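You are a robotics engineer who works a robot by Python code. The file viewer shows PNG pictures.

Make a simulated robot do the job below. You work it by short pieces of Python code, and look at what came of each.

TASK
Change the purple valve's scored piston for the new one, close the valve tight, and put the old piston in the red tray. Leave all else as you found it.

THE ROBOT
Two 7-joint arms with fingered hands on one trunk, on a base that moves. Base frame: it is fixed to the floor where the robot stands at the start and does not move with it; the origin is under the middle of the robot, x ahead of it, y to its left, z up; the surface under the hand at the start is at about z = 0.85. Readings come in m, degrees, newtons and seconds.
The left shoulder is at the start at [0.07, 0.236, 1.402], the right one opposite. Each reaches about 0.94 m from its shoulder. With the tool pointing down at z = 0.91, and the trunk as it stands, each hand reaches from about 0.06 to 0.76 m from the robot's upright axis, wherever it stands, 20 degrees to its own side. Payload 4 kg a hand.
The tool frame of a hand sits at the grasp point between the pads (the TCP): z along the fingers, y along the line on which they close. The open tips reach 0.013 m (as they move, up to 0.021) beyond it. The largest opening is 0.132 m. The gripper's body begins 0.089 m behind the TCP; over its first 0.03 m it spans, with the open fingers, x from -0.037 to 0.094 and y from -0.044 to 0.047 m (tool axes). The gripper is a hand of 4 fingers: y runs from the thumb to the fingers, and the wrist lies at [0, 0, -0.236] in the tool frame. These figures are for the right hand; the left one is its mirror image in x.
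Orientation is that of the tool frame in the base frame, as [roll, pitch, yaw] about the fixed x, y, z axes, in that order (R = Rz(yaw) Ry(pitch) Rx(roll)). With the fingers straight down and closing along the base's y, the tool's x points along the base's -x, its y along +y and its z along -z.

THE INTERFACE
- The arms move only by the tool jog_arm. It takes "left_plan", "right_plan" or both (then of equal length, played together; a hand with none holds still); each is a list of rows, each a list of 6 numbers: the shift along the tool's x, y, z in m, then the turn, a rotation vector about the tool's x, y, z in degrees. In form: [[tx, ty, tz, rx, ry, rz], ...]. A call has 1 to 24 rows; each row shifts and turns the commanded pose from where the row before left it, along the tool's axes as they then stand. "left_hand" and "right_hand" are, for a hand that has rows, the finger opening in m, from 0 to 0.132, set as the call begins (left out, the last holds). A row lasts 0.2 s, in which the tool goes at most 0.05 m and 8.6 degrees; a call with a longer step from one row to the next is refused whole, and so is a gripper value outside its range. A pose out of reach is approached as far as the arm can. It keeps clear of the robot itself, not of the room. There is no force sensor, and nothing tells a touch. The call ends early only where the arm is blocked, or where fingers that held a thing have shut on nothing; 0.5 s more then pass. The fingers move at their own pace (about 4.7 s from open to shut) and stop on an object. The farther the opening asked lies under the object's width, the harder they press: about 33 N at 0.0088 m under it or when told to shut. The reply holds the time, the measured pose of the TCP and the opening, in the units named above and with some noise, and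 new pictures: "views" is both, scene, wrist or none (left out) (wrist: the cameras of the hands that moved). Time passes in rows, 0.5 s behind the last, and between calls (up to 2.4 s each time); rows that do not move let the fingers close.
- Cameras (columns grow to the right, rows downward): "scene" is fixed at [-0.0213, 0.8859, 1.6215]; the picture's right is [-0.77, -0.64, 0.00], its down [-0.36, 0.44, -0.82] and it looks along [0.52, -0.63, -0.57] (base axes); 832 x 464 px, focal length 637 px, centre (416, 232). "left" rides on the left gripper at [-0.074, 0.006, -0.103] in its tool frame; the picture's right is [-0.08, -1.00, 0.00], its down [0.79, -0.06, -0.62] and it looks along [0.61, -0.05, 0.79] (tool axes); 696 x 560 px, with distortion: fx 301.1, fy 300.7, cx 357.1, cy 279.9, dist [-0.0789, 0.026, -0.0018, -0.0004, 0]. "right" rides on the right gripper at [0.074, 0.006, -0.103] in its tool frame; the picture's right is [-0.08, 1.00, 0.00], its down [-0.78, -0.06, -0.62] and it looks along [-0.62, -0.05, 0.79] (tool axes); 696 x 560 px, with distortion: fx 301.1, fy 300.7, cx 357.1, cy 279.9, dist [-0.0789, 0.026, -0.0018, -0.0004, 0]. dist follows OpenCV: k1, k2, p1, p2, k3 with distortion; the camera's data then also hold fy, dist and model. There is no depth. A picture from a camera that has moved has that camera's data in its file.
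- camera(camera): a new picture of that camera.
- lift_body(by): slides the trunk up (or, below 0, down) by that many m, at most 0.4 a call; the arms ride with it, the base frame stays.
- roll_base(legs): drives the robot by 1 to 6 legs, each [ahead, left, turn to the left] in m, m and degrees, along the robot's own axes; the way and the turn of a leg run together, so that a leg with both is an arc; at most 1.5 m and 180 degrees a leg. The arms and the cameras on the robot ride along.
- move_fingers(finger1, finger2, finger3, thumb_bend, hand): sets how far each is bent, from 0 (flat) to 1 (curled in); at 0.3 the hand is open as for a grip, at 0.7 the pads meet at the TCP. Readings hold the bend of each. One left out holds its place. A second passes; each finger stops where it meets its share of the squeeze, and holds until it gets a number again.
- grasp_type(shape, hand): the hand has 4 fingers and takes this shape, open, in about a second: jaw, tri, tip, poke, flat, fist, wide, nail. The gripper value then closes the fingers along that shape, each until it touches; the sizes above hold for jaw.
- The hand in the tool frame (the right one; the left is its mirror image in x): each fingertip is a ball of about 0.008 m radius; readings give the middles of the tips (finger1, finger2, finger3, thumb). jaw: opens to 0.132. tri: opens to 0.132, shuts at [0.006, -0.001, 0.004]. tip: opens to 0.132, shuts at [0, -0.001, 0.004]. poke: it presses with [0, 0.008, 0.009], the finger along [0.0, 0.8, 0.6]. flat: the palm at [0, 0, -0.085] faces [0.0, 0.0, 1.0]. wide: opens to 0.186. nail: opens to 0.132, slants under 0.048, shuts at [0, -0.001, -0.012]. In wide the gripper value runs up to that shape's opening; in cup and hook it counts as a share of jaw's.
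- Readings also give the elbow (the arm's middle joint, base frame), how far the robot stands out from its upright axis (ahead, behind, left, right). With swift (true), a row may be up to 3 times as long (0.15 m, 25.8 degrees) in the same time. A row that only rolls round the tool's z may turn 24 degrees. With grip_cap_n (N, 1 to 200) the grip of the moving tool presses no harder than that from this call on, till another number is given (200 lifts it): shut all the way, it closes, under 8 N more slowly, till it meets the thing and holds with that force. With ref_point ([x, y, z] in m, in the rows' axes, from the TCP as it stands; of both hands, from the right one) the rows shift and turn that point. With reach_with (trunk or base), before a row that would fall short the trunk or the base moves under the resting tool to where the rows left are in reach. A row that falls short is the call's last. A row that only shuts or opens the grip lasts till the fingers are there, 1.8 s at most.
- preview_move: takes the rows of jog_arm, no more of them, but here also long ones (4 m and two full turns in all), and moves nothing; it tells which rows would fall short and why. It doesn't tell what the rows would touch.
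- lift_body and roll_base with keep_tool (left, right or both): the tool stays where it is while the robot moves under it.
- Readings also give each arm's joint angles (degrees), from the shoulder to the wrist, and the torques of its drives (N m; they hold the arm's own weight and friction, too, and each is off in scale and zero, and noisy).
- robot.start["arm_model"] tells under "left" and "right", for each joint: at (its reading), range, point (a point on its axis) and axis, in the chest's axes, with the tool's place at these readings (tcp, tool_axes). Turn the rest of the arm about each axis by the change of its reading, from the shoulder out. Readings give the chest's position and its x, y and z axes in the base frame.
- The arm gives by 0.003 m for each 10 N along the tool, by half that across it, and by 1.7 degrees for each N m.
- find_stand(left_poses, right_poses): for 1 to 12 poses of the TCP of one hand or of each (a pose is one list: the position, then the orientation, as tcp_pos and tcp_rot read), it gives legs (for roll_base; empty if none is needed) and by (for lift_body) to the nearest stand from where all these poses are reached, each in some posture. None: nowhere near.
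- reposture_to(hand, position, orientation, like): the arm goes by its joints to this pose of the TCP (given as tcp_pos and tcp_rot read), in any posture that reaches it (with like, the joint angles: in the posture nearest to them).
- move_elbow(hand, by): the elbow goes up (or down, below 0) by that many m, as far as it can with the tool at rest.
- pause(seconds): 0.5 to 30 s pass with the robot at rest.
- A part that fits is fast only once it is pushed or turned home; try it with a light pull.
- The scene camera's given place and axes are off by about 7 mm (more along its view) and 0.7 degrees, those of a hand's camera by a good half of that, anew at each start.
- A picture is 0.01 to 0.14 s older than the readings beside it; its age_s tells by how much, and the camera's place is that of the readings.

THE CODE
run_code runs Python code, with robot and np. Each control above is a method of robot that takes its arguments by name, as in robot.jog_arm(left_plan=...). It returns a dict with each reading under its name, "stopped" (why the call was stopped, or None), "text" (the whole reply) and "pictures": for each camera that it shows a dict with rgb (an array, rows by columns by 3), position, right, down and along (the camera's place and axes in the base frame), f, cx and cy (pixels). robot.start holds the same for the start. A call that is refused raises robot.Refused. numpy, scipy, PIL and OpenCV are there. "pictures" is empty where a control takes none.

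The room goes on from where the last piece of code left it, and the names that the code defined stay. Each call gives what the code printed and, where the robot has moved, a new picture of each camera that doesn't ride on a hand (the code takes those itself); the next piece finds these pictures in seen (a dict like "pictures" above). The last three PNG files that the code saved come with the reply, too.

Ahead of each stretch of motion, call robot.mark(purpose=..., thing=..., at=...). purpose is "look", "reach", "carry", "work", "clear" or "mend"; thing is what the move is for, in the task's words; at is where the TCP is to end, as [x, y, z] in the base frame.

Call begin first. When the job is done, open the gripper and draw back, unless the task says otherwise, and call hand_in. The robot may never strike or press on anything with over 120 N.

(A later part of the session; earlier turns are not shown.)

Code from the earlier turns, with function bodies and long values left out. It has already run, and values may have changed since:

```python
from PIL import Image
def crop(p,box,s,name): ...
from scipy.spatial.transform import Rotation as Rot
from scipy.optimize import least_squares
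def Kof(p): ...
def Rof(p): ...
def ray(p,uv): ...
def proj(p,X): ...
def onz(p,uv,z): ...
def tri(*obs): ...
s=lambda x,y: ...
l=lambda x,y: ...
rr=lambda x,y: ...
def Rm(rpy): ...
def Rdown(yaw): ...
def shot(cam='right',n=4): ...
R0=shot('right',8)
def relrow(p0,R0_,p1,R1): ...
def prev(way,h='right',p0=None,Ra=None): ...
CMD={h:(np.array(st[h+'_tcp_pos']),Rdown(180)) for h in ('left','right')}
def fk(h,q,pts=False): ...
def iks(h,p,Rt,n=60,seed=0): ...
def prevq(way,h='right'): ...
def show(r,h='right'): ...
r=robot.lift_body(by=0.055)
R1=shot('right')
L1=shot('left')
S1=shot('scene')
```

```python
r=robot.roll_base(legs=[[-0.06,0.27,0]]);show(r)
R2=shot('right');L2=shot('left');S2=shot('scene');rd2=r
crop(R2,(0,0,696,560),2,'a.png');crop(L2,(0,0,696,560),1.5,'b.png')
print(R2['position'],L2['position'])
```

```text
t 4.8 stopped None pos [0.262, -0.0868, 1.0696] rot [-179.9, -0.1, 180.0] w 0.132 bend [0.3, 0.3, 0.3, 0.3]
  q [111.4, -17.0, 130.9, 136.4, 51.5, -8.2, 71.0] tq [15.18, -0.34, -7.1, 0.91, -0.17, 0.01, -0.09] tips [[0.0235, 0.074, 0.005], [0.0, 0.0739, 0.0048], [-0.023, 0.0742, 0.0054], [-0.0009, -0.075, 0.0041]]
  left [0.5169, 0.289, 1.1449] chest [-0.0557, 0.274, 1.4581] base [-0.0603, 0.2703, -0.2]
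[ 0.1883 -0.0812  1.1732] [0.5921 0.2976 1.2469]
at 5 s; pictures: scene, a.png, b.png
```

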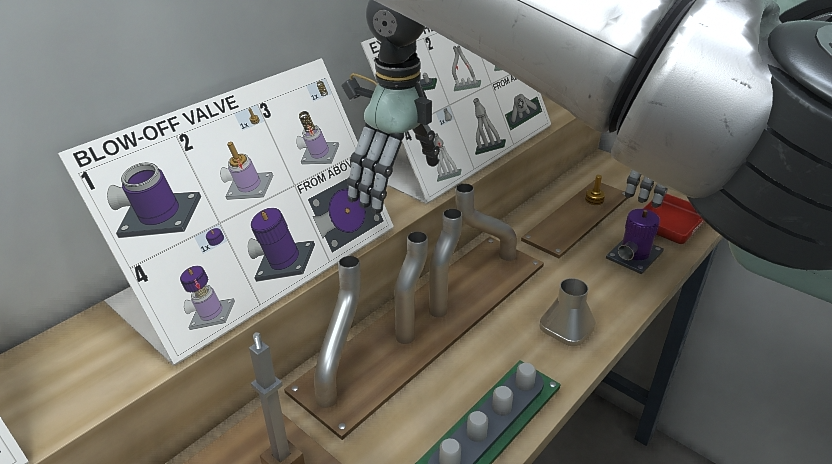

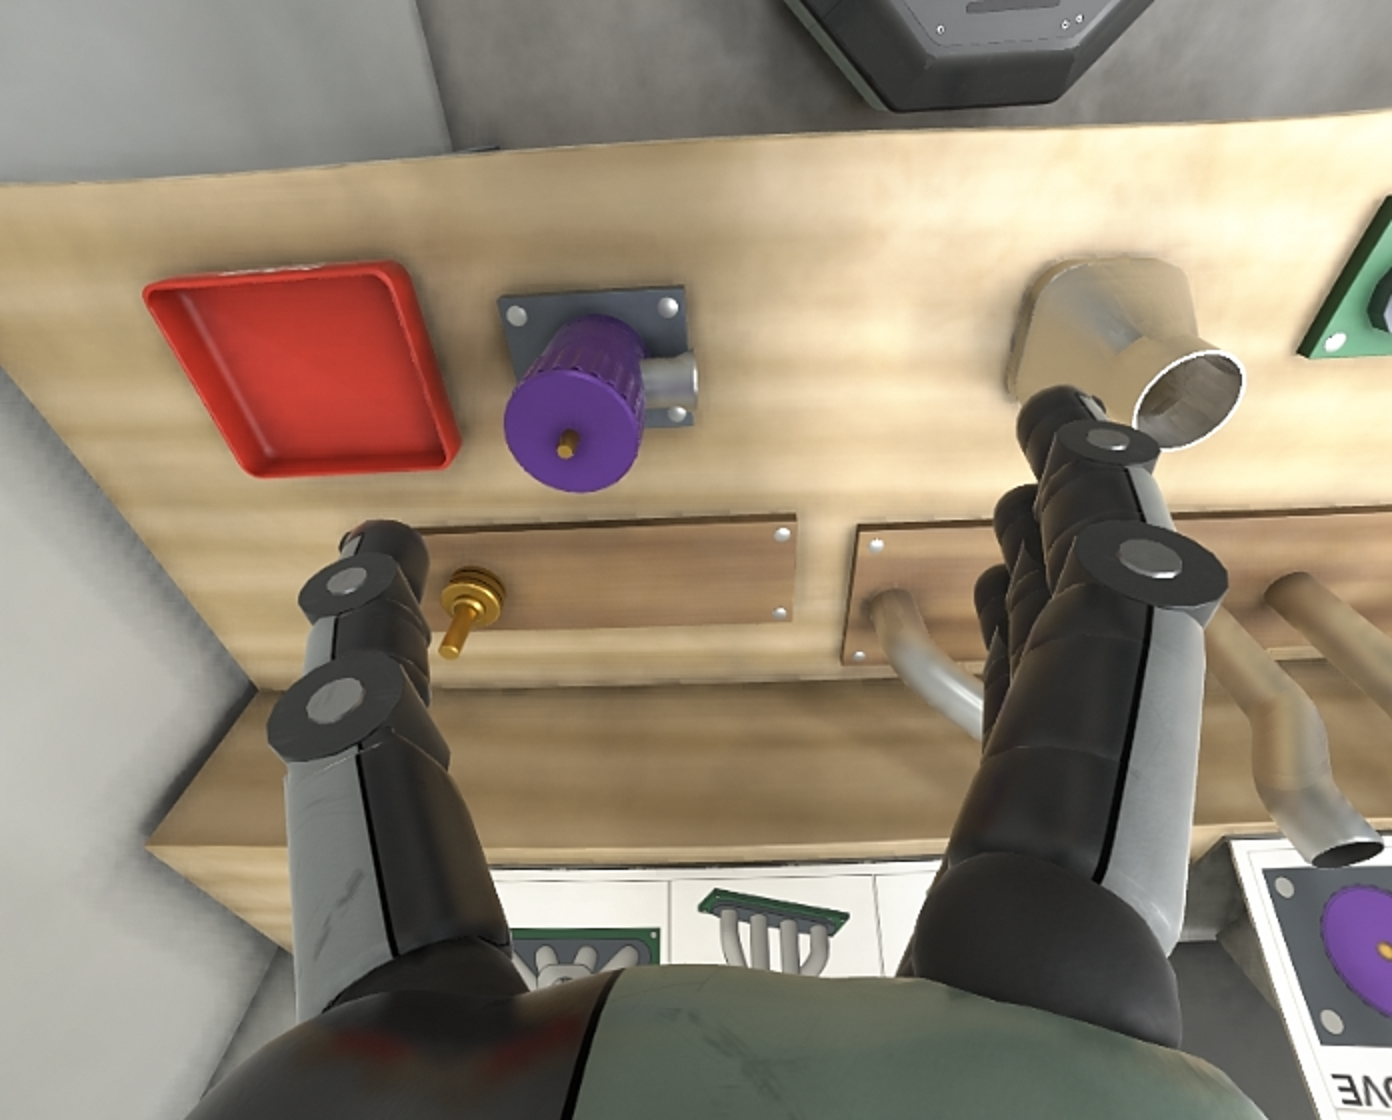

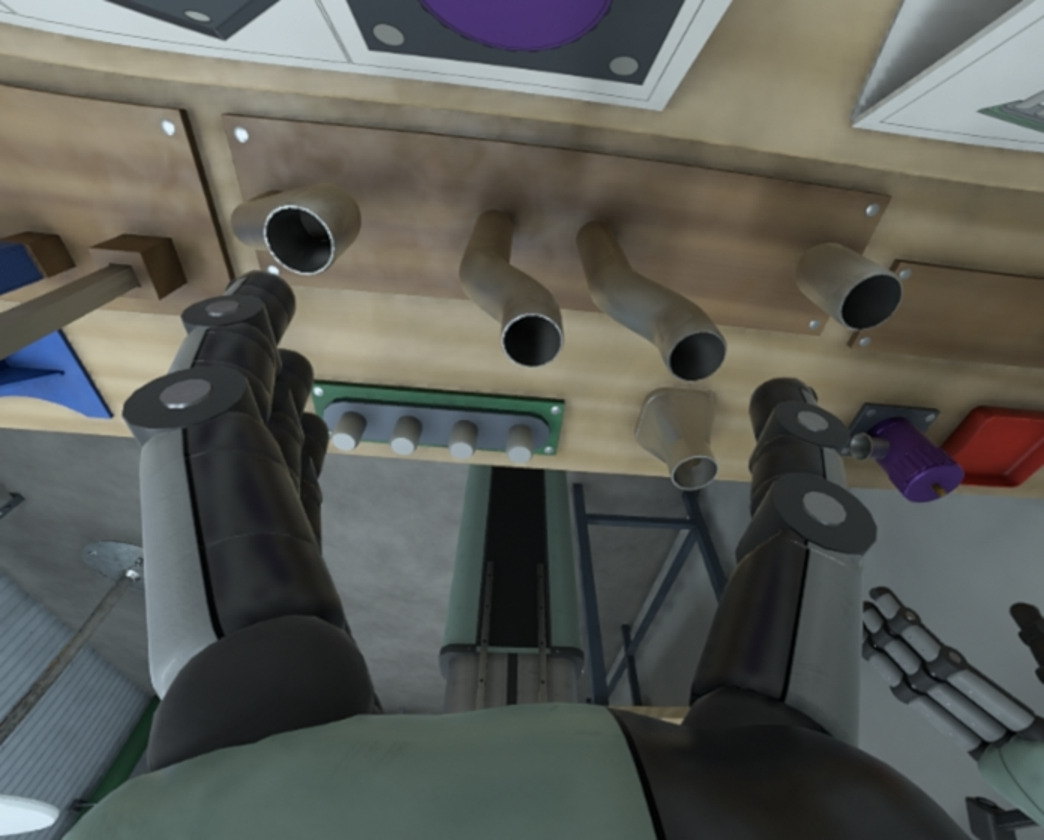

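```python
from PIL import ImageDraw
X0={'pFR':[0.3243,-0.1868,0.8525],'pNR':[0.258,-0.188,0.8525],'pFL':[0.325,-0.12,0.8525],'pNL':[0.259,-0.12,0.8525],
'bNR':[0.4057,-0.3321,0.8535],'bFR':[0.4747,-0.3338,0.8546],'bNL':[0.4149,-0.0502,0.8557],'bFL':[0.483,-0.052,0.855],'stem':[0.4433,-0.2636,0.9162],'nip':[0.29,-0.153,0.955]}
def tiles(ps,X,name,h=20,sc=4,pf=None):
    pf=pf or proj
    W=2*h*sc;im=Image.new('RGB',(W*len(X),W*len(ps)));d=ImageDraw.Draw(im)
    for j,p in enumerate(ps):
        for i,(k,x) in enumerate(X.items()):
            u=pf(p,x)[0];c=np.round(u).astype(int)
            if abs(c).max()>2000: continue
            t=Image.fromarray(p['rgb']).crop((c[0]-h,c[1]-h,c[0]+h,c[1]+h)).resize((W,W),Image.BICUBIC)
            im.paste(t,(i*W,j*W));q=(u-c+h+.5)*sc+[i*W,j*W]
            d.ellipse((q[0]-2,q[1]-2,q[0]+2,q[1]+2),fill='red');d.text((i*W+2,j*W+2),f"{k} {c[0]},{c[1]}",fill='lime')
    im.save(name)
tiles([R0,R1,R2],X0,'a.png')
crop(R1,(0,0,696,560),2,'b.png');crop(R2,(200,130,420,340),6,'c.png')
```

```text
at 5 s; pictures: a.png, b.png, c.png
```

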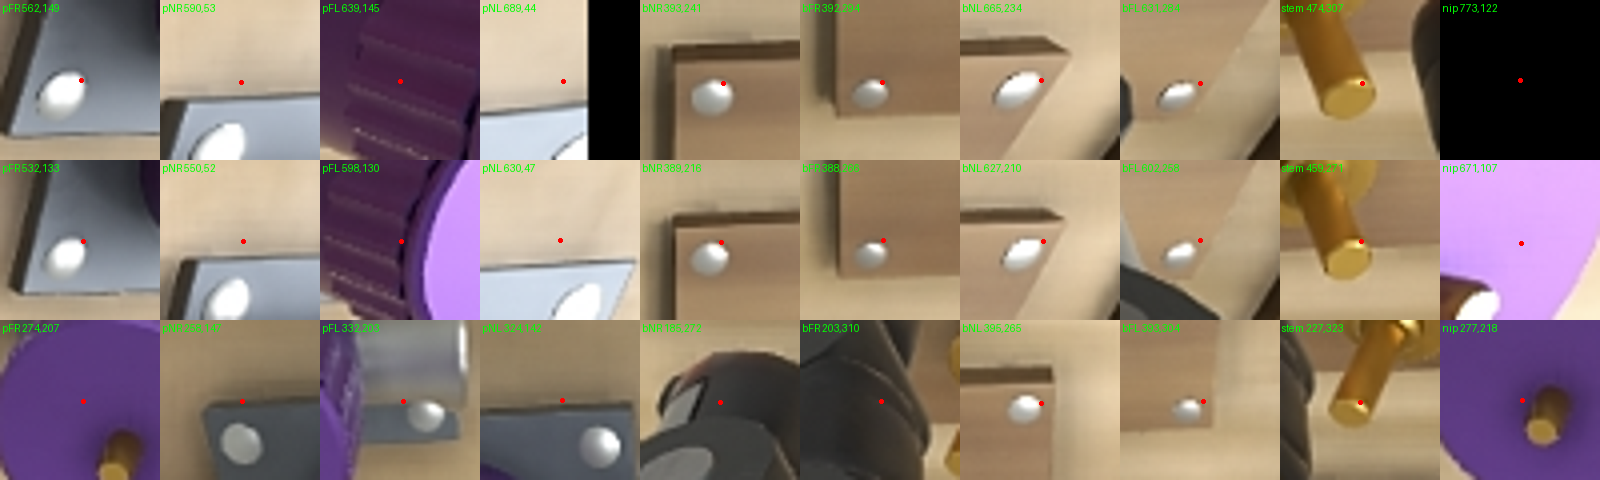

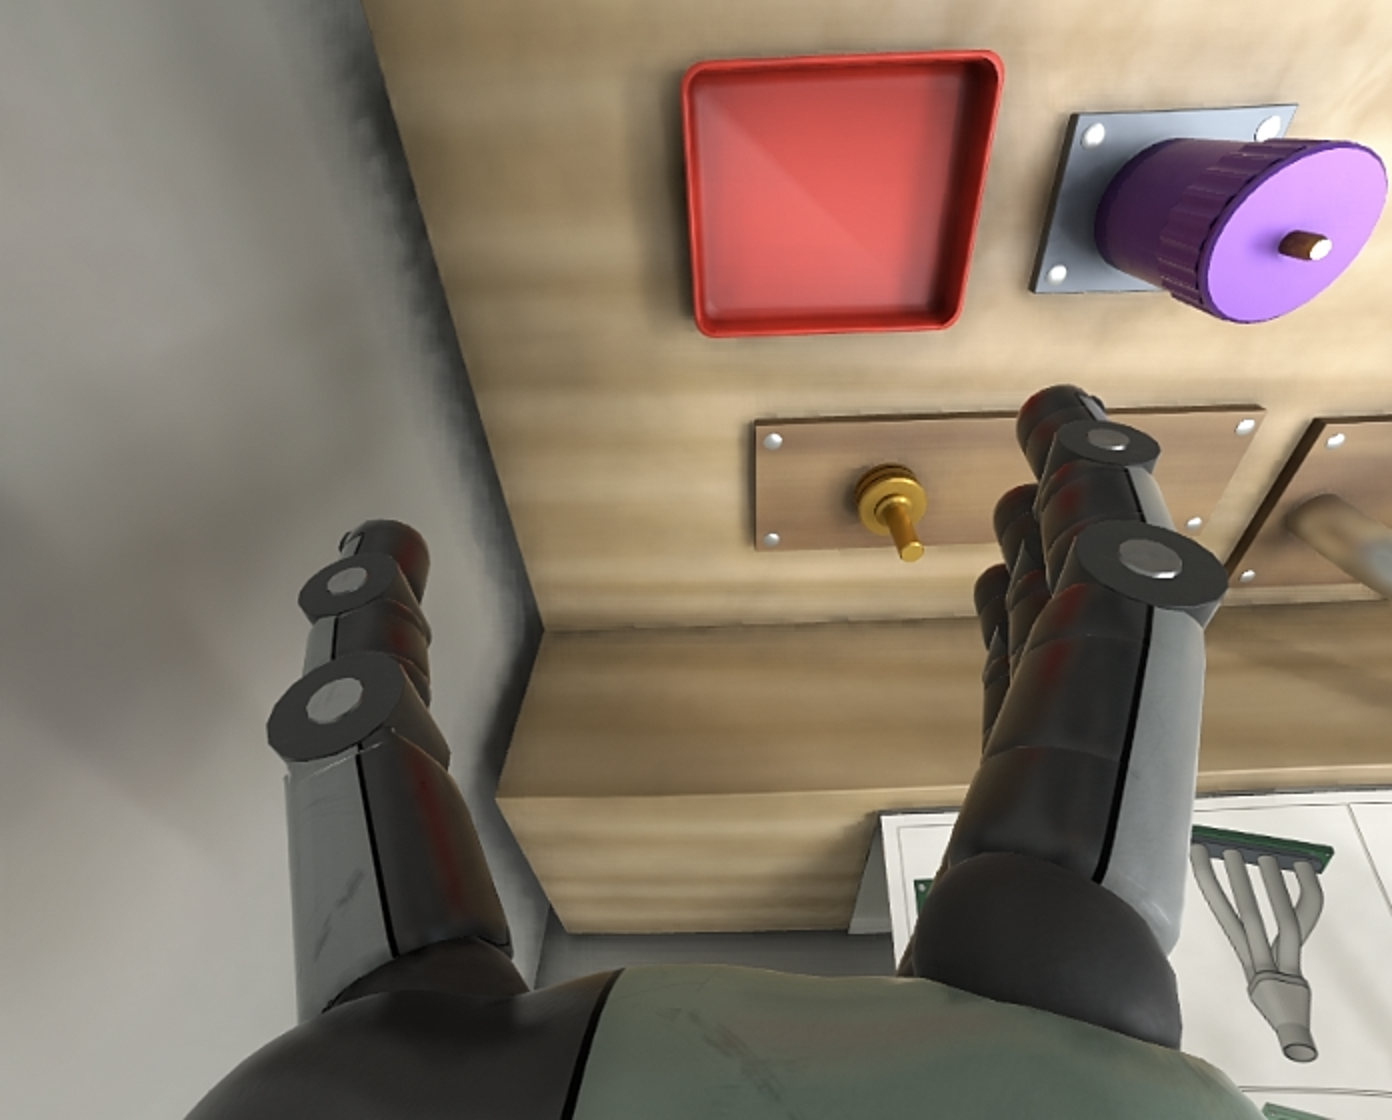

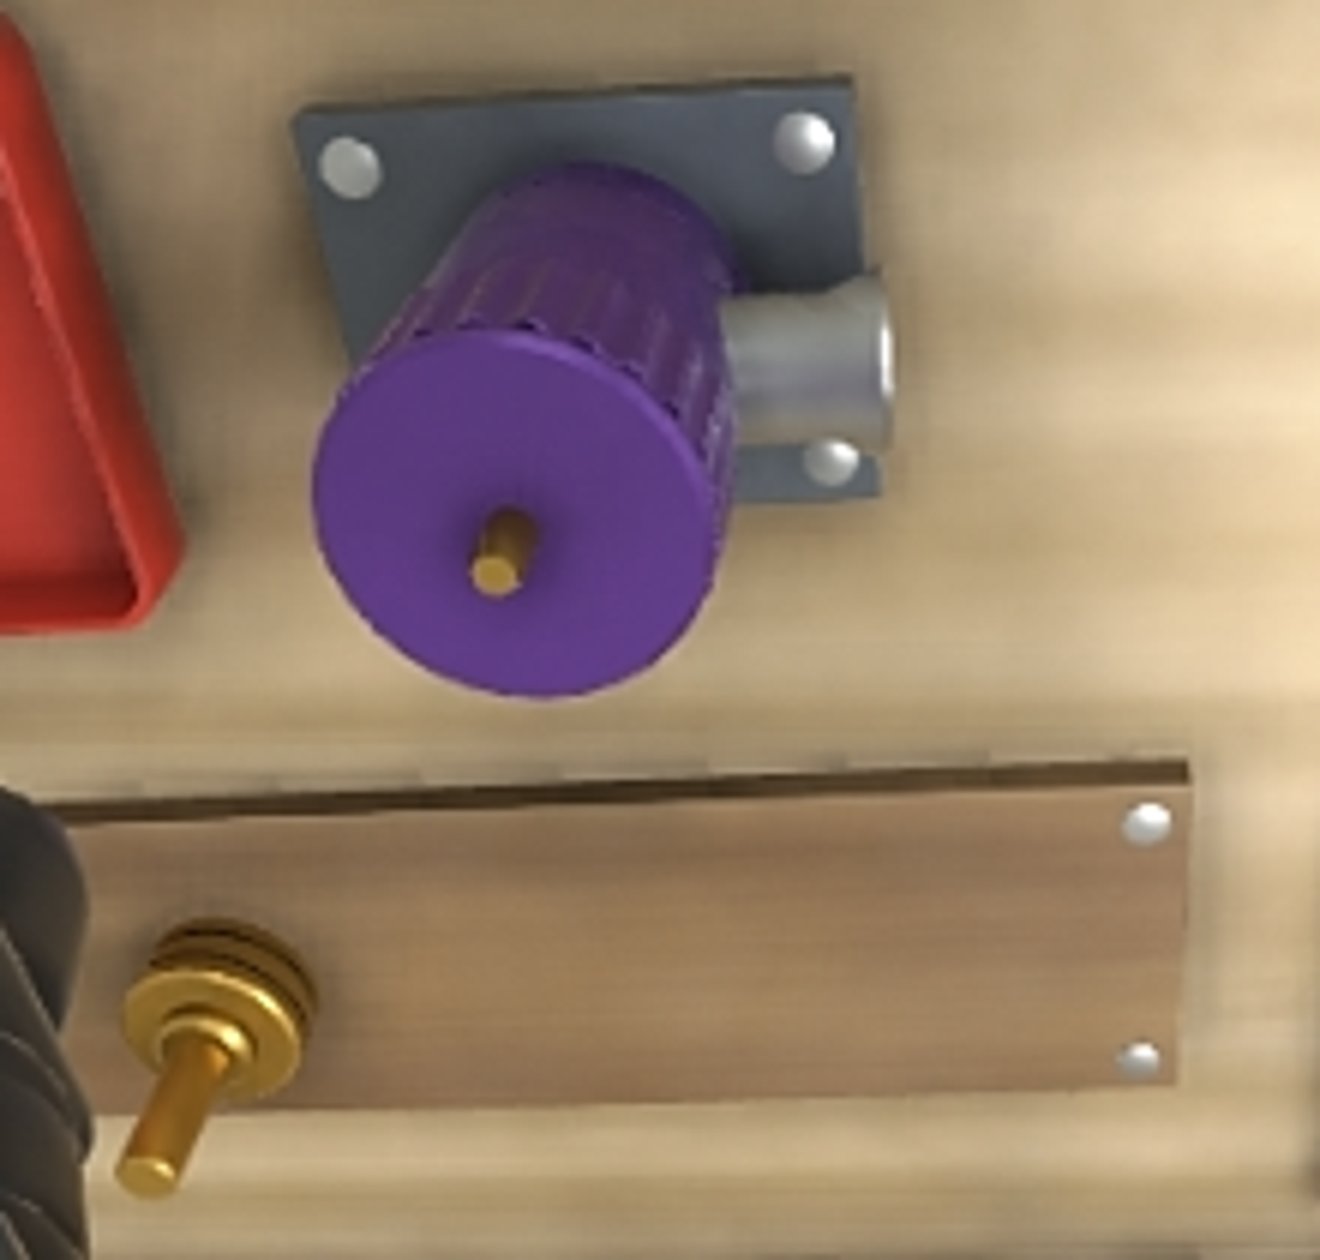

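```python
def T(c,xy,i,j,h=20,sc=4):
    W=2*h*sc;return (c[0]-h+(xy[0]-i*W)/sc-.5,c[1]-h+(xy[1]-j*W)/sc-.5)
c2=lambda x,y:(200+x/6-.5,130+y/6-.5)
OBS=[(R0,{'pFR':T((562,149),(62,93),0,0),'pNR':rr(738,205),'bNR':T((393,241),(712,97),4,0),'bFR':T((392,294),(870,94),5,0),'bNL':T((665,234),(1017,90),6,0),'bFL':rr(899,1072),'stem':T((474,307),(1348,98),8,0)}),
(R1,{'pFR':T((532,133),(65,257),0,1),'pNR':T((550,52),(228,300),1,1),'pNL':(633.6,63.2),'bNR':T((389,216),(710,259),4,1),'bFR':T((388,266),(870,255),5,1),'bNL':T((627,210),(1022,254),6,1),'bFL':(596.5,261.2),'stem':T((459,271),(1347,260),8,1),'nip':(659.3,123.3)}),
(R2,{'pNR':c2(351,167),'pNL':c2(803,142),'pFL':c2(830,461),'bNL':c2(1146,823),'bFL':c2(1138,1059),'stem':c2(148,1176),'nip':c2(495,574)})]
# nominal camera in tool frame
Rc0=np.array([[-0.0767,0.9971,0.0],[-0.7850,-0.0604,-0.6166],[-0.6148,-0.0473,0.7873]]).T
U,_,Vt=np.linalg.svd(Rc0);Rc0=U@Vt
tc0=np.array([0.074,0.006,-0.103])
def orth(M):
    U,_,Vt=np.linalg.svd(M);return U@Vt
def corrected(p,m,d=np.zeros(6)):
    q=dict(p);Rw=Rot.from_rotvec(d[3:]).as_matrix()@orth(Rof(p));Rt=Rw@Rc0.T
    q['position']=p['position']+d[:3]+Rt@m[:3];Rn=Rw@Rot.from_rotvec(m[3:]).as_matrix()
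    q['right'],q['down'],q['along']=Rn.T;q['Rt']=Rt;q['tcp']=p['position']+d[:3]-Rt@tc0;return q
def BA(OBS,X0,sp=0.0008,sr=0.1,spx=0.4):
    ks=[k for k in X0 if sum(k in o for _,o in OBS)>=1];n=len(OBS)
    def un(x): return x[:6],x[6:6+6*n].reshape(n,6),dict(zip(ks,x[6+6*n:].reshape(-1,3)))
    def f(x):
        m,D,X=un(x);res=[m[:3]/0.003,m[3:]/np.radians(0.35),(D[:,:3]/sp).ravel(),(D[:,3:]/np.radians(sr)).ravel()]
        res+= [(X[k]-X0[k])/0.1 for k in ks]
        for g in (['pFR','pNR','pFL','pNL'],['bNR','bFR','bNL','bFL']):
            z=np.array([X[k][2] for k in g]);res.append((z-z.mean())/0.0003)
        for (p,o),d in zip(OBS,D):
            q=corrected(p,m,d);res.append(((proj(q,[X[k] for k in o])-np.array(list(o.values())))/spx).ravel())
        return np.concatenate(res)
    x0=np.r_[np.zeros(6+6*n),np.concatenate([X0[k] for k in ks])]
    s_=least_squares(f,x0,x_scale=0.001);m,D,X=un(s_.x);sd=np.sqrt(np.diag(np.linalg.inv(s_.jac.T@s_.jac)));ms,_,Xs=un(sd)
    print('cost',s_.cost,'mount mm',m[:3]*1e3,'+-',ms[:3]*1e3,'deg',np.degrees(m[3:]),np.degrees(ms[3:]))
    for k in ks: print(k,X[k],Xs[k])
    print((D*[1e3,1e3,1e3,57.3,57.3,57.3]).round(2))
    return m,D,X
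m,D,X=BA(OBS,X0)
CMD['right']=(np.array([0.2623,-0.0872,1.070]),Rdown(180))
V=X['nip']
for yaws in ([135,90,190,290,390,405],):
    print(prevq([([V[0],V[1],1.0],Rdown(yaws[0]))]+[([V[0],V[1],0.925],Rdown(y)) for y in yaws[1:]]))
```

```text
cost 3.904538732995736 mount mm [0.0338 0.0088 0.0142] +- [2.9866 2.9866 2.9866] deg [-0.0789  0.0159 -0.0414] [0.3056 0.2003 0.2064]
pFR [ 0.3267 -0.1918  0.8546] [0.0035 0.0033 0.0034]
pNR [ 0.2685 -0.1899  0.8547] [0.0035 0.0032 0.0033]
pFL [ 0.3296 -0.1139  0.8546] [0.0036 0.0033 0.0034]
pNL [ 0.2711 -0.1121  0.8545] [0.0035 0.0033 0.0034]
bNR [ 0.409  -0.3355  0.8557] [0.0035 0.0032 0.0037]
bFR [ 0.479  -0.3379  0.8557] [0.0038 0.0033 0.0037]
bNL [ 0.4178 -0.0553  0.8558] [0.0037 0.0034 0.0037]
bFL [ 0.4872 -0.0579  0.8557] [0.0039 0.0035 0.0037]
stem [ 0.4472 -0.2672  0.9179] [0.0035 0.0032 0.0035]
nip [ 0.2997 -0.1519  0.951 ] [0.0033 0.0032 0.0032]
[[ 0.07 -0.33  0.44 -0.03 -0.01  0.  ]
 [-0.1   0.24 -0.65  0.01  0.04 -0.  ]
 [ 0.02  0.09  0.21  0.01 -0.04  0.  ]]
every row is in reach
at 5 s; pictures: scene
```

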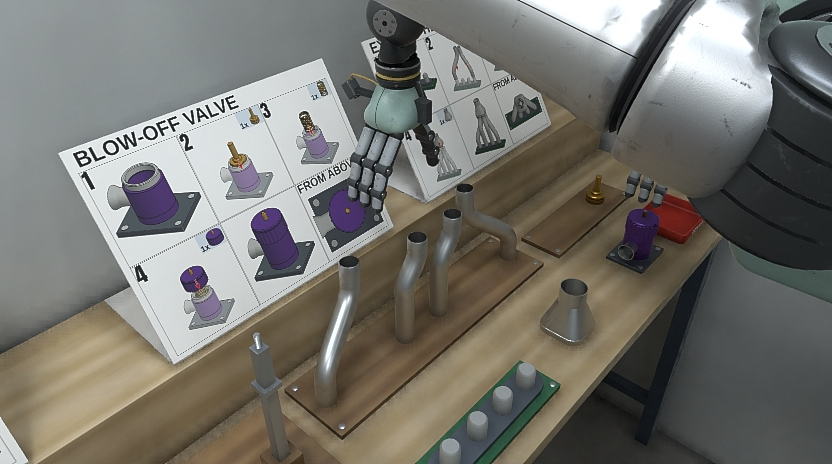

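```python
LOG=[]
YAW={'right':180.0}
def go(way,v=0.03,w=8.0,hand=None,h='right',ease=True,tail=0,quiet=False,**kw):
    """way: list of (x,y,z,yaw); tool pointing down. v m/row, w deg/row"""
    p0,Ra=CMD[h];pts=[np.r_[p0,YAW[h]]]+[np.array(a,float) for a in way]
    seg=[max(np.linalg.norm((b-a)[:3])/v,abs(b[3]-a[3])/w,1e-6) for a,b in zip(pts,pts[1:])]
    cum=np.r_[0,np.cumsum(seg)];Lt=cum[-1]
    if ease and Lt>2:
        n=int(np.ceil(Lt+1));wt=np.ones(n);wt[0]=wt[-1]=0.5
    else:
        n=max(1,int(np.ceil(Lt-1e-6)));wt=np.ones(n)
    ss=np.cumsum(wt)/wt.sum()*Lt
    Q=np.array([np.interp(ss,cum,[a[i] for a in pts]) for i in range(4)]).T
    Q=list(Q)+[Q[-1]]*tail
    for k in range(0,len(Q),24):
        rows=[]
        for a in Q[k:k+24]:
            R1_=Rdown(a[3]);rows.append(relrow(p0,Ra,a[:3],R1_));p0,Ra=a[:3].copy(),R1_
        args={h+'_plan':rows};args.update(kw)
        if hand is not None and k==0: args[h+'_hand']=hand
        r=robot.jog_arm(**args);CMD[h]=(p0,Ra);YAW[h]=float(a[3]);LOG.append((np.r_[p0,a[3]],r))
        if r['stopped']: print('STOPPED',r['text']);break
    if not quiet: print('cmd',p0,YAW[h]);show(r,h)
    return r
robot.mark(purpose='reach',thing="purple valve's cap",at=[0.2995,-0.152,0.927])
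r=go([(0.2995,-0.152,0.985,92)],hand=0.10)
print(r['text'])
R3=shot();crop(R3,(0,0,696,560),2,'a.png')
tiles([corrected(R3,m)],X,'b.png')
print(corrected(R3,m)['tcp'])
```

```text
cmd [ 0.2995 -0.152   0.985 ] 92.0
t 7.7 stopped None pos [0.2985, -0.1561, 0.9842] rot [-180.0, 0.3, 91.6] w 0.0975 bend [0.4, 0.4, 0.4, 0.41]
  q [101.7, -2.2, 136.4, 116.9, 43.3, -8.2, 162.1] tq [17.56, -2.03, -7.52, 1.04, -0.13, -0.22, -0.14] tips [[0.023, 0.058, 0.005], [-0.0007, 0.0571, 0.0046], [-0.0227, 0.0585, 0.0042], [-0.0002, -0.0593, 0.0044]]
  left [0.5178, 0.2876, 1.1439] chest [-0.0541, 0.2724, 1.457] base [-0.0603, 0.2702, -0.2]
t: 7.7
left_tcp_pos: [0.5178, 0.2876, 1.1439]
left_tcp_rot: [179.9, 0.0, -180.0]
left_width: 0.1319
left_shape: jaw
left_bend: [0.3, 0.3, 0.3, 0.3]
left_fingertips: [[-0.0223, 0.0741, 0.0052], [0.0004, 0.0742, 0.0049], [0.0235, 0.0746, 0.0056], [0.0003, -0.0755, 0.0041]]
left_joint angles: [105.2, 5.6, -115.0, 78.0, -70.0, 19.5, -107.4]
left_joint torques: [21.73, 1.05, 8.94, -2.51, -0.03, -0.22, 0.04]
left_elbow: [0.3507, 0.5138, 1.5363]
right_tcp_pos: [0.2985, -0.1561, 0.9842]
right_tcp_rot: [-180.0, 0.3, 91.6]
right_width: 0.0975
right_shape: jaw
right_bend: [0.4, 0.4, 0.4, 0.41]
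right_fingertips: [[0.023, 0.058, 0.005], [-0.0007, 0.0571, 0.0046], [-0.0227, 0.0585, 0.0042], [-0.0002, -0.0593, 0.0044]]
right_joint angles: [101.7, -2.2, 136.4, 116.9, 43.3, -8.2, 162.1]
right_joint torques: [17.56, -2.03, -7.52, 1.04, -0.13, -0.22, -0.14]
right_elbow: [0.3566, 0.0298, 1.5074]
right joints allow a turn about the tool's z of: [10.0, -340.0]
trunk travel left (down, up): [-0.937, 0.003]
robot x, y, heading: [-0.0603, 0.2702, -0.2]
stands out: [0.678, 0.288, 0.317, 0.481]
chest position: [-0.0541, 0.2724, 1.457]
chest axes: [[1.0, -0.0003, -0.0041], [0.0003, 1.0, 0.0011], [0.0041, -0.0011, 1.0]]
[ 0.2967 -0.1545  0.9838]
at 8 s; pictures: scene, a.png, b.png
```

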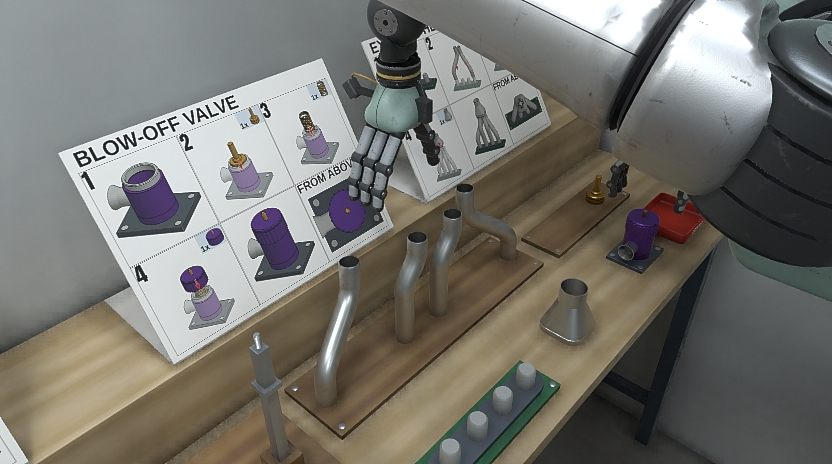

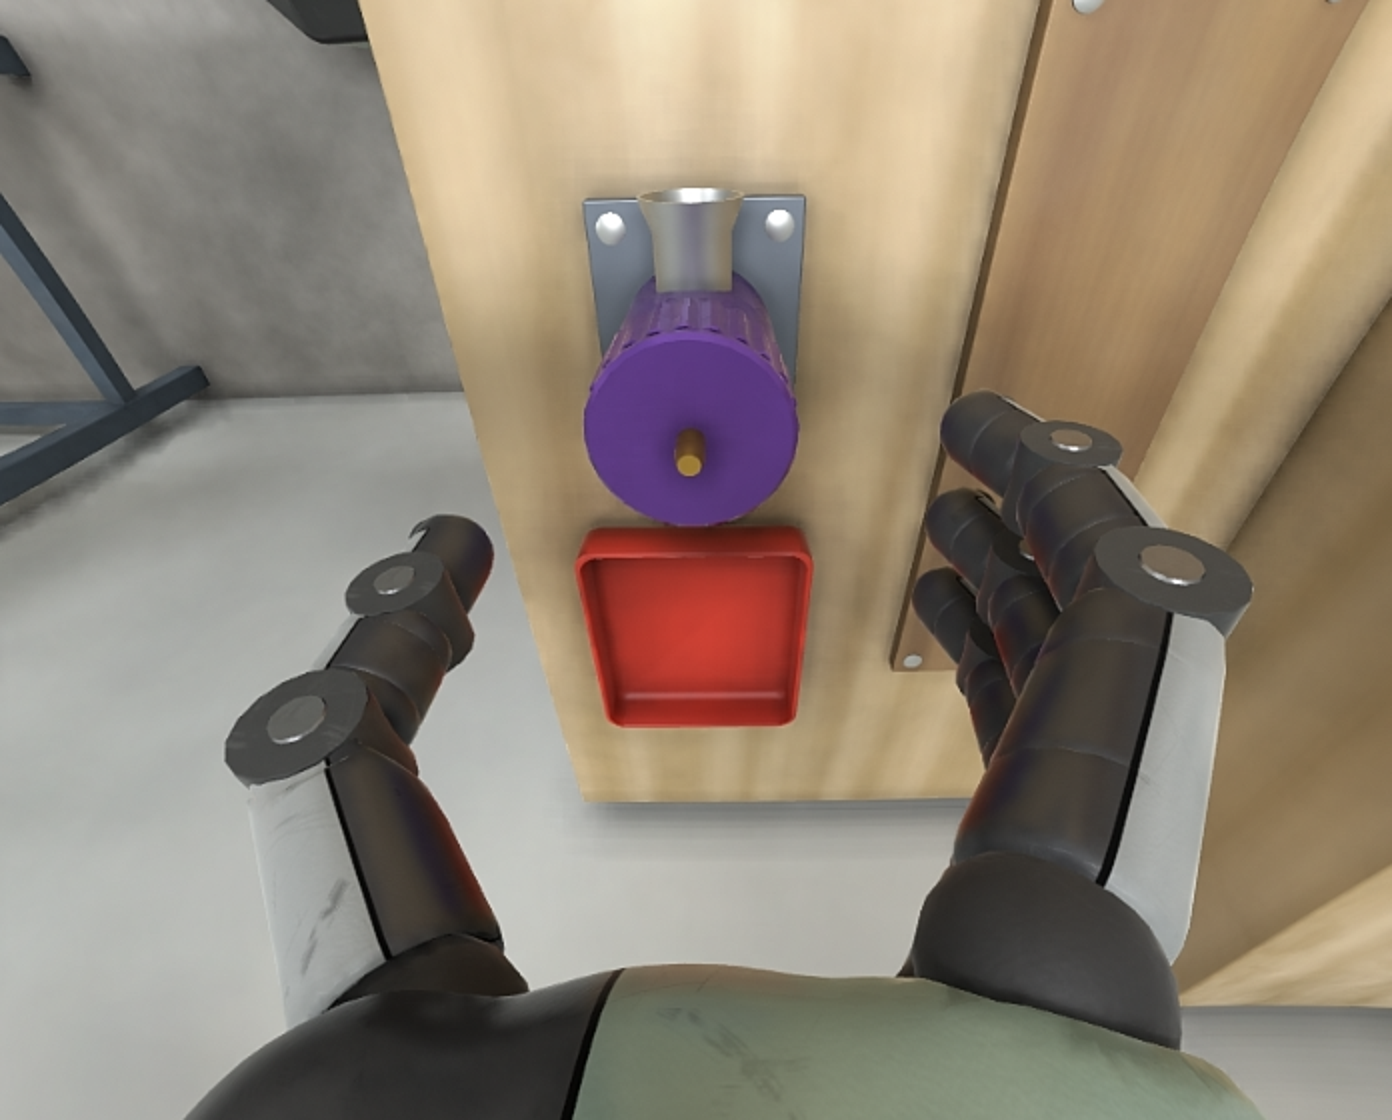

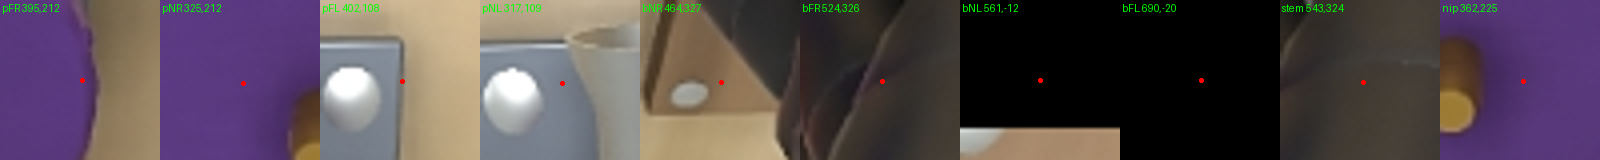

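```python
OBS.append((R3,{'pFL':T((402,108),(352,99),2,0),'pNL':T((317,109),(513,101),3,0),'bNR':T((464,327),(689,94),4,0),'nip':(688/2-.5,464.5/2-.5)}))
m,D,X=BA(OBS,X)
crop(R3,(270,80,420,280),7,'a.png')
def circ(c,r,n=90):
    a=np.linspace(0,2*np.pi,n);return np.c_[c[0]+r*np.cos(a),c[1]+r*np.sin(a),np.full(n,c[2])]
def overlay(p,curves,box,s,name,gain=1.0):
    a=np.clip(255*(p['rgb']/255.)**(1/gain),0,255).astype(np.uint8)
    im=Image.fromarray(a).crop(box);im=im.resize((int(im.width*s),int(im.height*s)),Image.BICUBIC);d=ImageDraw.Draw(im)
    cols=['lime','red','cyan','yellow','magenta','orange','white']
    for i,c in enumerate(curves):
        for u in (proj(p,c)-box[:2]+.5)*s: d.ellipse((u[0]-1.2,u[1]-1.2,u[0]+1.2,u[1]+1.2),fill=cols[i%7])
    im.save(name)
def sph(p,c,r,n=40):
    v=c-p['position'];v/=np.linalg.norm(v);a=np.cross(v,[0,1,0.1]);a/=np.linalg.norm(a);b=np.cross(v,a);t=np.linspace(0,2*np.pi,n)[:,None]
    return c+r*(a*np.cos(t)+b*np.sin(t))
q=corrected(R3,m,D[3]);print(q['tcp']);V=X['nip']
tips=[q['tcp']+q['Rt']@np.array(t) for t in r['right_fingertips']]
overlay(q,[circ([V[0],V[1],0.938],0.0275),circ([V[0],V[1],0.908],0.0275)]+[sph(q,t,0.008) for t in tips],(190,80,540,340),4,'b.png',1.5)
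```

```text
cost 8.618229214894125 mount mm [6.029  3.4405 0.0102] +- [1.1069 0.9442 2.9866] deg [-0.2546  0.0666 -0.0661] [0.1849 0.1524 0.1767]
pFR [ 0.3214 -0.1881  0.8555] [0.0009 0.0009 0.0033]
pNR [ 0.2632 -0.1864  0.8556] [0.0009 0.0009 0.0033]
pFL [ 0.3244 -0.1105  0.8555] [0.0009 0.0009 0.0033]
pNL [ 0.2658 -0.1087  0.8554] [0.001  0.0009 0.0033]
bNR [ 0.4032 -0.3318  0.8577] [0.001  0.0009 0.0034]
bFR [ 0.4732 -0.334   0.8576] [0.0013 0.001  0.0034]
bNL [ 0.4119 -0.0522  0.8576] [0.0011 0.0012 0.0034]
bFL [ 0.4813 -0.0547  0.8576] [0.0013 0.0012 0.0034]
stem [ 0.4413 -0.2635  0.9194] [0.0011 0.0009 0.0033]
nip [ 0.2938 -0.1488  0.952 ] [0.0008 0.0008 0.0031]
[[ 0.12 -0.24  0.72 -0.   -0.03  0.01]
 [-0.29  0.39 -0.47  0.02  0.02 -0.  ]
 [-0.17 -0.25  0.32  0.01 -0.04 -0.02]
 [ 0.34  0.1  -0.58  0.02  0.04  0.02]]
[ 0.297  -0.1544  0.9832]
at 8 s; pictures: a.png, b.png
```

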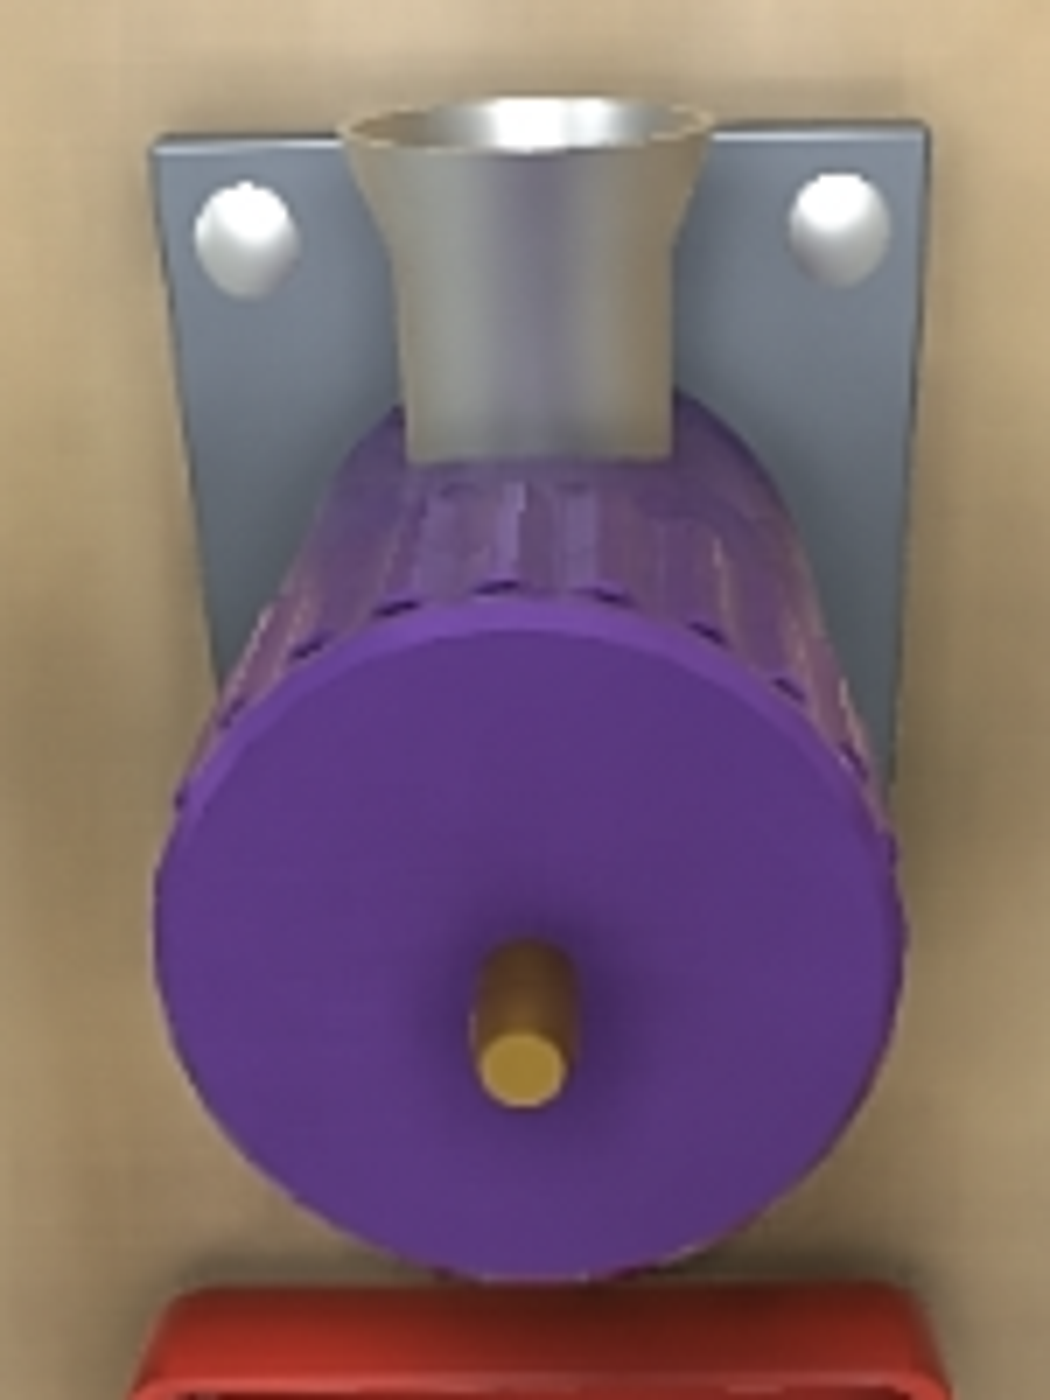

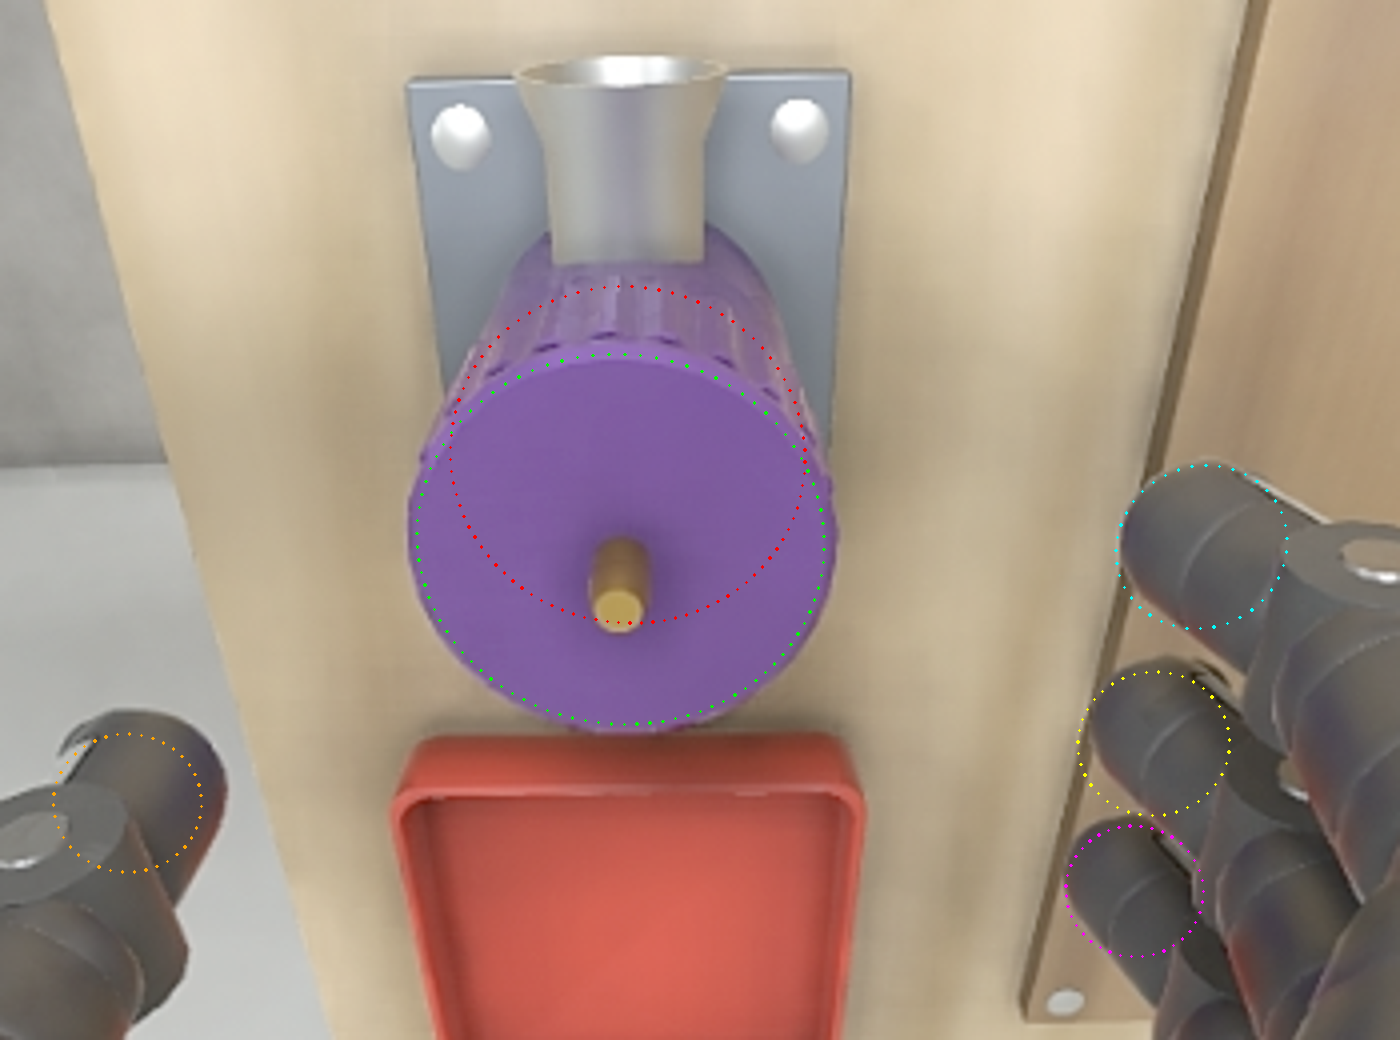

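```python
print(Rot.from_matrix(q['Rt']).as_euler('xyz',degrees=True))
CMD['right']=(np.array([0.2972,-0.1545,0.9836]),Rdown(91.8));YAW['right']=91.8
VX,VY=0.2938,-0.1487
r=go([(VX,VY,0.965,91.8),(VX,VY,0.926,91.8)],v=0.015,hand=0.08)
R4=shot();q=corrected(R4,m);print(q['tcp'])
overlay(q,[circ([VX,VY,0.938],0.0275),circ([VX,VY,0.952],0.003)],(120,60,600,460),2.5,'a.png',1.3)
```

```text
[-179.7906    0.0735   91.666 ]
cmd [ 0.2938 -0.1487  0.926 ] 91.8
t 9.8 stopped None pos [0.2953, -0.1469, 0.9281] rot [-179.8, 0.3, 91.8] w 0.0791 bend [0.46, 0.46, 0.46, 0.46]
  q [94.3, -1.2, 140.8, 111.0, 40.0, -12.2, 166.0] tq [17.81, -1.25, -6.96, 1.42, -0.03, -0.19, -0.19] tips [[0.0236, 0.0485, 0.0049], [0.0001, 0.0477, 0.0048], [-0.023, 0.0481, 0.005], [-0.0003, -0.0501, 0.0046]]
  left [0.5178, 0.2877, 1.144] chest [-0.0542, 0.2726, 1.457] base [-0.0603, 0.2702, -0.2]
[ 0.2952 -0.1462  0.9277]
at 10 s; pictures: scene, a.png
```

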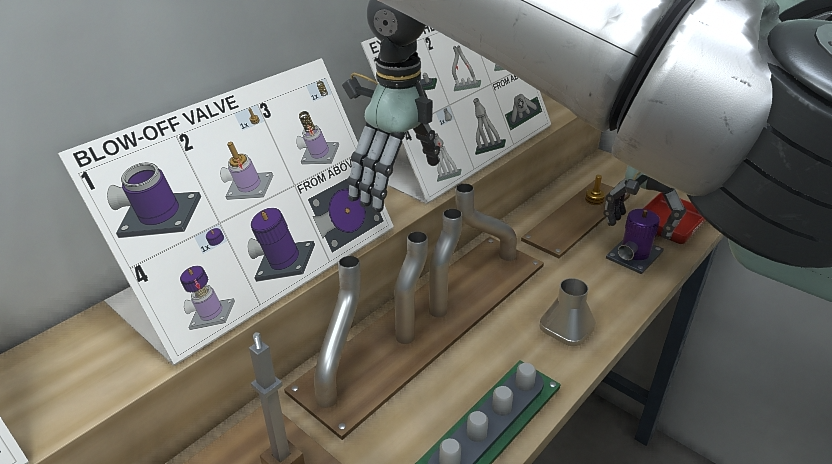

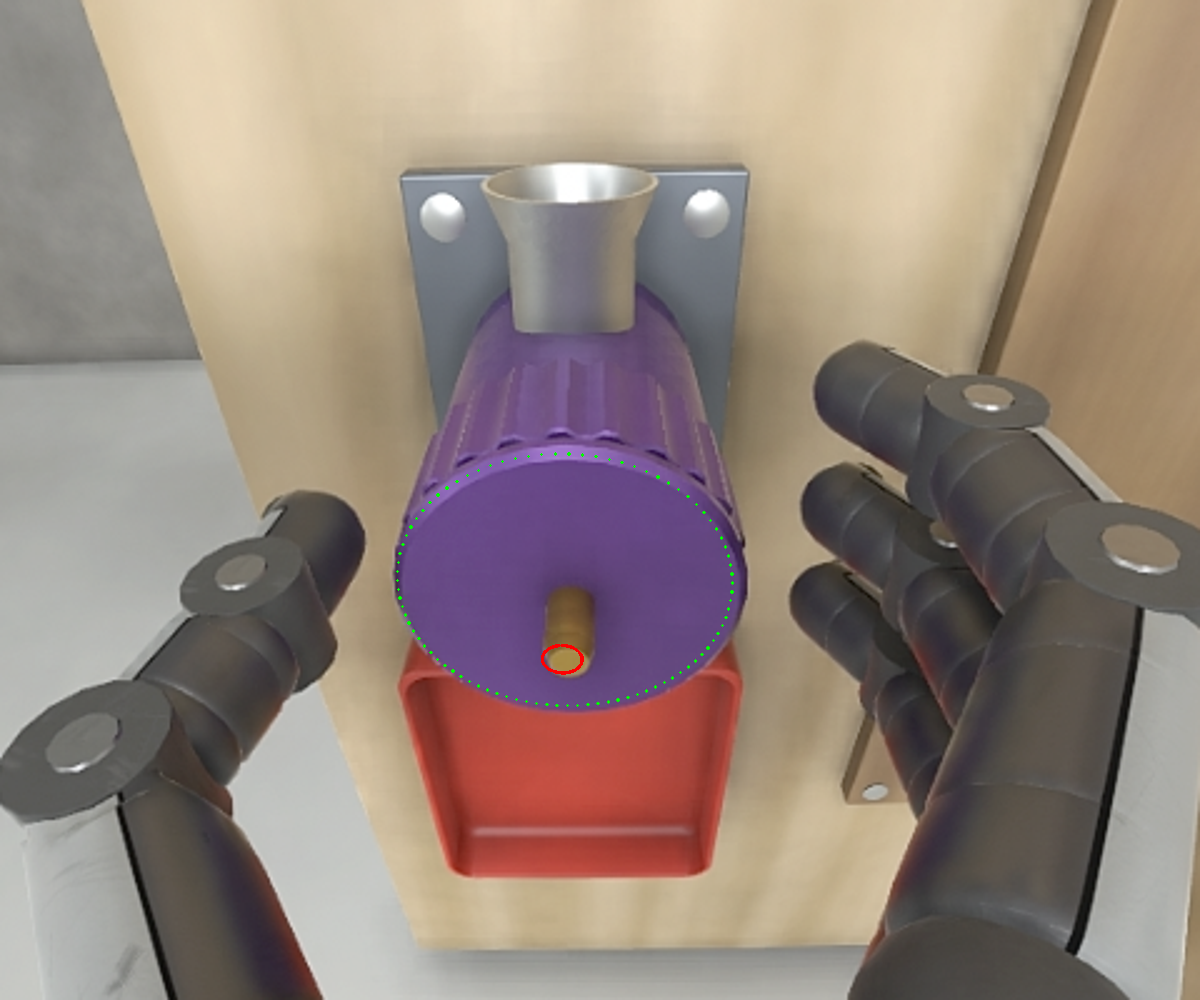

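```python
cv=lambda x,y,box,s:(box[0]+x/s-.5,box[1]+y/s-.5)
b=(120,60)
OBS.append((R4,{'pFL':cv(706.5,214,b,2.5),'pNL':cv(443,217,b,2.5),'bNR':cv(875,792,b,2.5),'nip':cv(567,661.5,b,2.5)}))
m,D,X=BA(OBS,X)
q=corrected(R4,m,D[-1]);print(q['tcp']);V=X['nip']
overlay(q,[circ([V[0],V[1],0.938],0.0272),circ([V[0],V[1],0.936],0.029),circ([V[0],V[1],0.912],0.029),circ([V[0],V[1],0.908],0.029)],(260,110,440,360),5,'a.png',1.5)
crop(R4,(260,110,440,360),5,'b.png')
```

```text
cost 9.353611298496775 mount mm [ 5.8409  3.3047 -0.0022] +- [0.9974 0.8402 2.9865] deg [-0.277   0.0741 -0.0581] [0.1752 0.1466 0.1732]
pFR [ 0.3217 -0.1882  0.8556] [0.0008 0.0008 0.0032]
pNR [ 0.2635 -0.1865  0.8558] [0.0008 0.0008 0.0032]
pFL [ 0.3246 -0.1107  0.8556] [0.0007 0.0007 0.0032]
pNL [ 0.2662 -0.1088  0.8555] [0.0009 0.0008 0.0032]
bNR [ 0.4034 -0.3319  0.8581] [0.0008 0.0008 0.0033]
bFR [ 0.4733 -0.3341  0.858 ] [0.0011 0.0009 0.0033]
bNL [ 0.4121 -0.0525  0.858 ] [0.001  0.001  0.0033]
bFL [ 0.4814 -0.0549  0.858 ] [0.0011 0.0011 0.0033]
stem [ 0.4415 -0.2636  0.9196] [0.0009 0.0007 0.0033]
nip [ 0.2941 -0.1489  0.9523] [0.0007 0.0007 0.0031]
[[ 0.13 -0.22  0.76  0.   -0.03  0.02]
 [-0.32  0.44 -0.45  0.02  0.02 -0.01]
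 [-0.14 -0.31  0.35  0.01 -0.04 -0.03]
 [ 0.65  0.16 -0.43  0.04  0.02  0.01]
 [-0.33 -0.07 -0.25  0.    0.03  0.03]]
[ 0.2949 -0.1463  0.9275]
at 10 s; pictures: a.png, b.png
```

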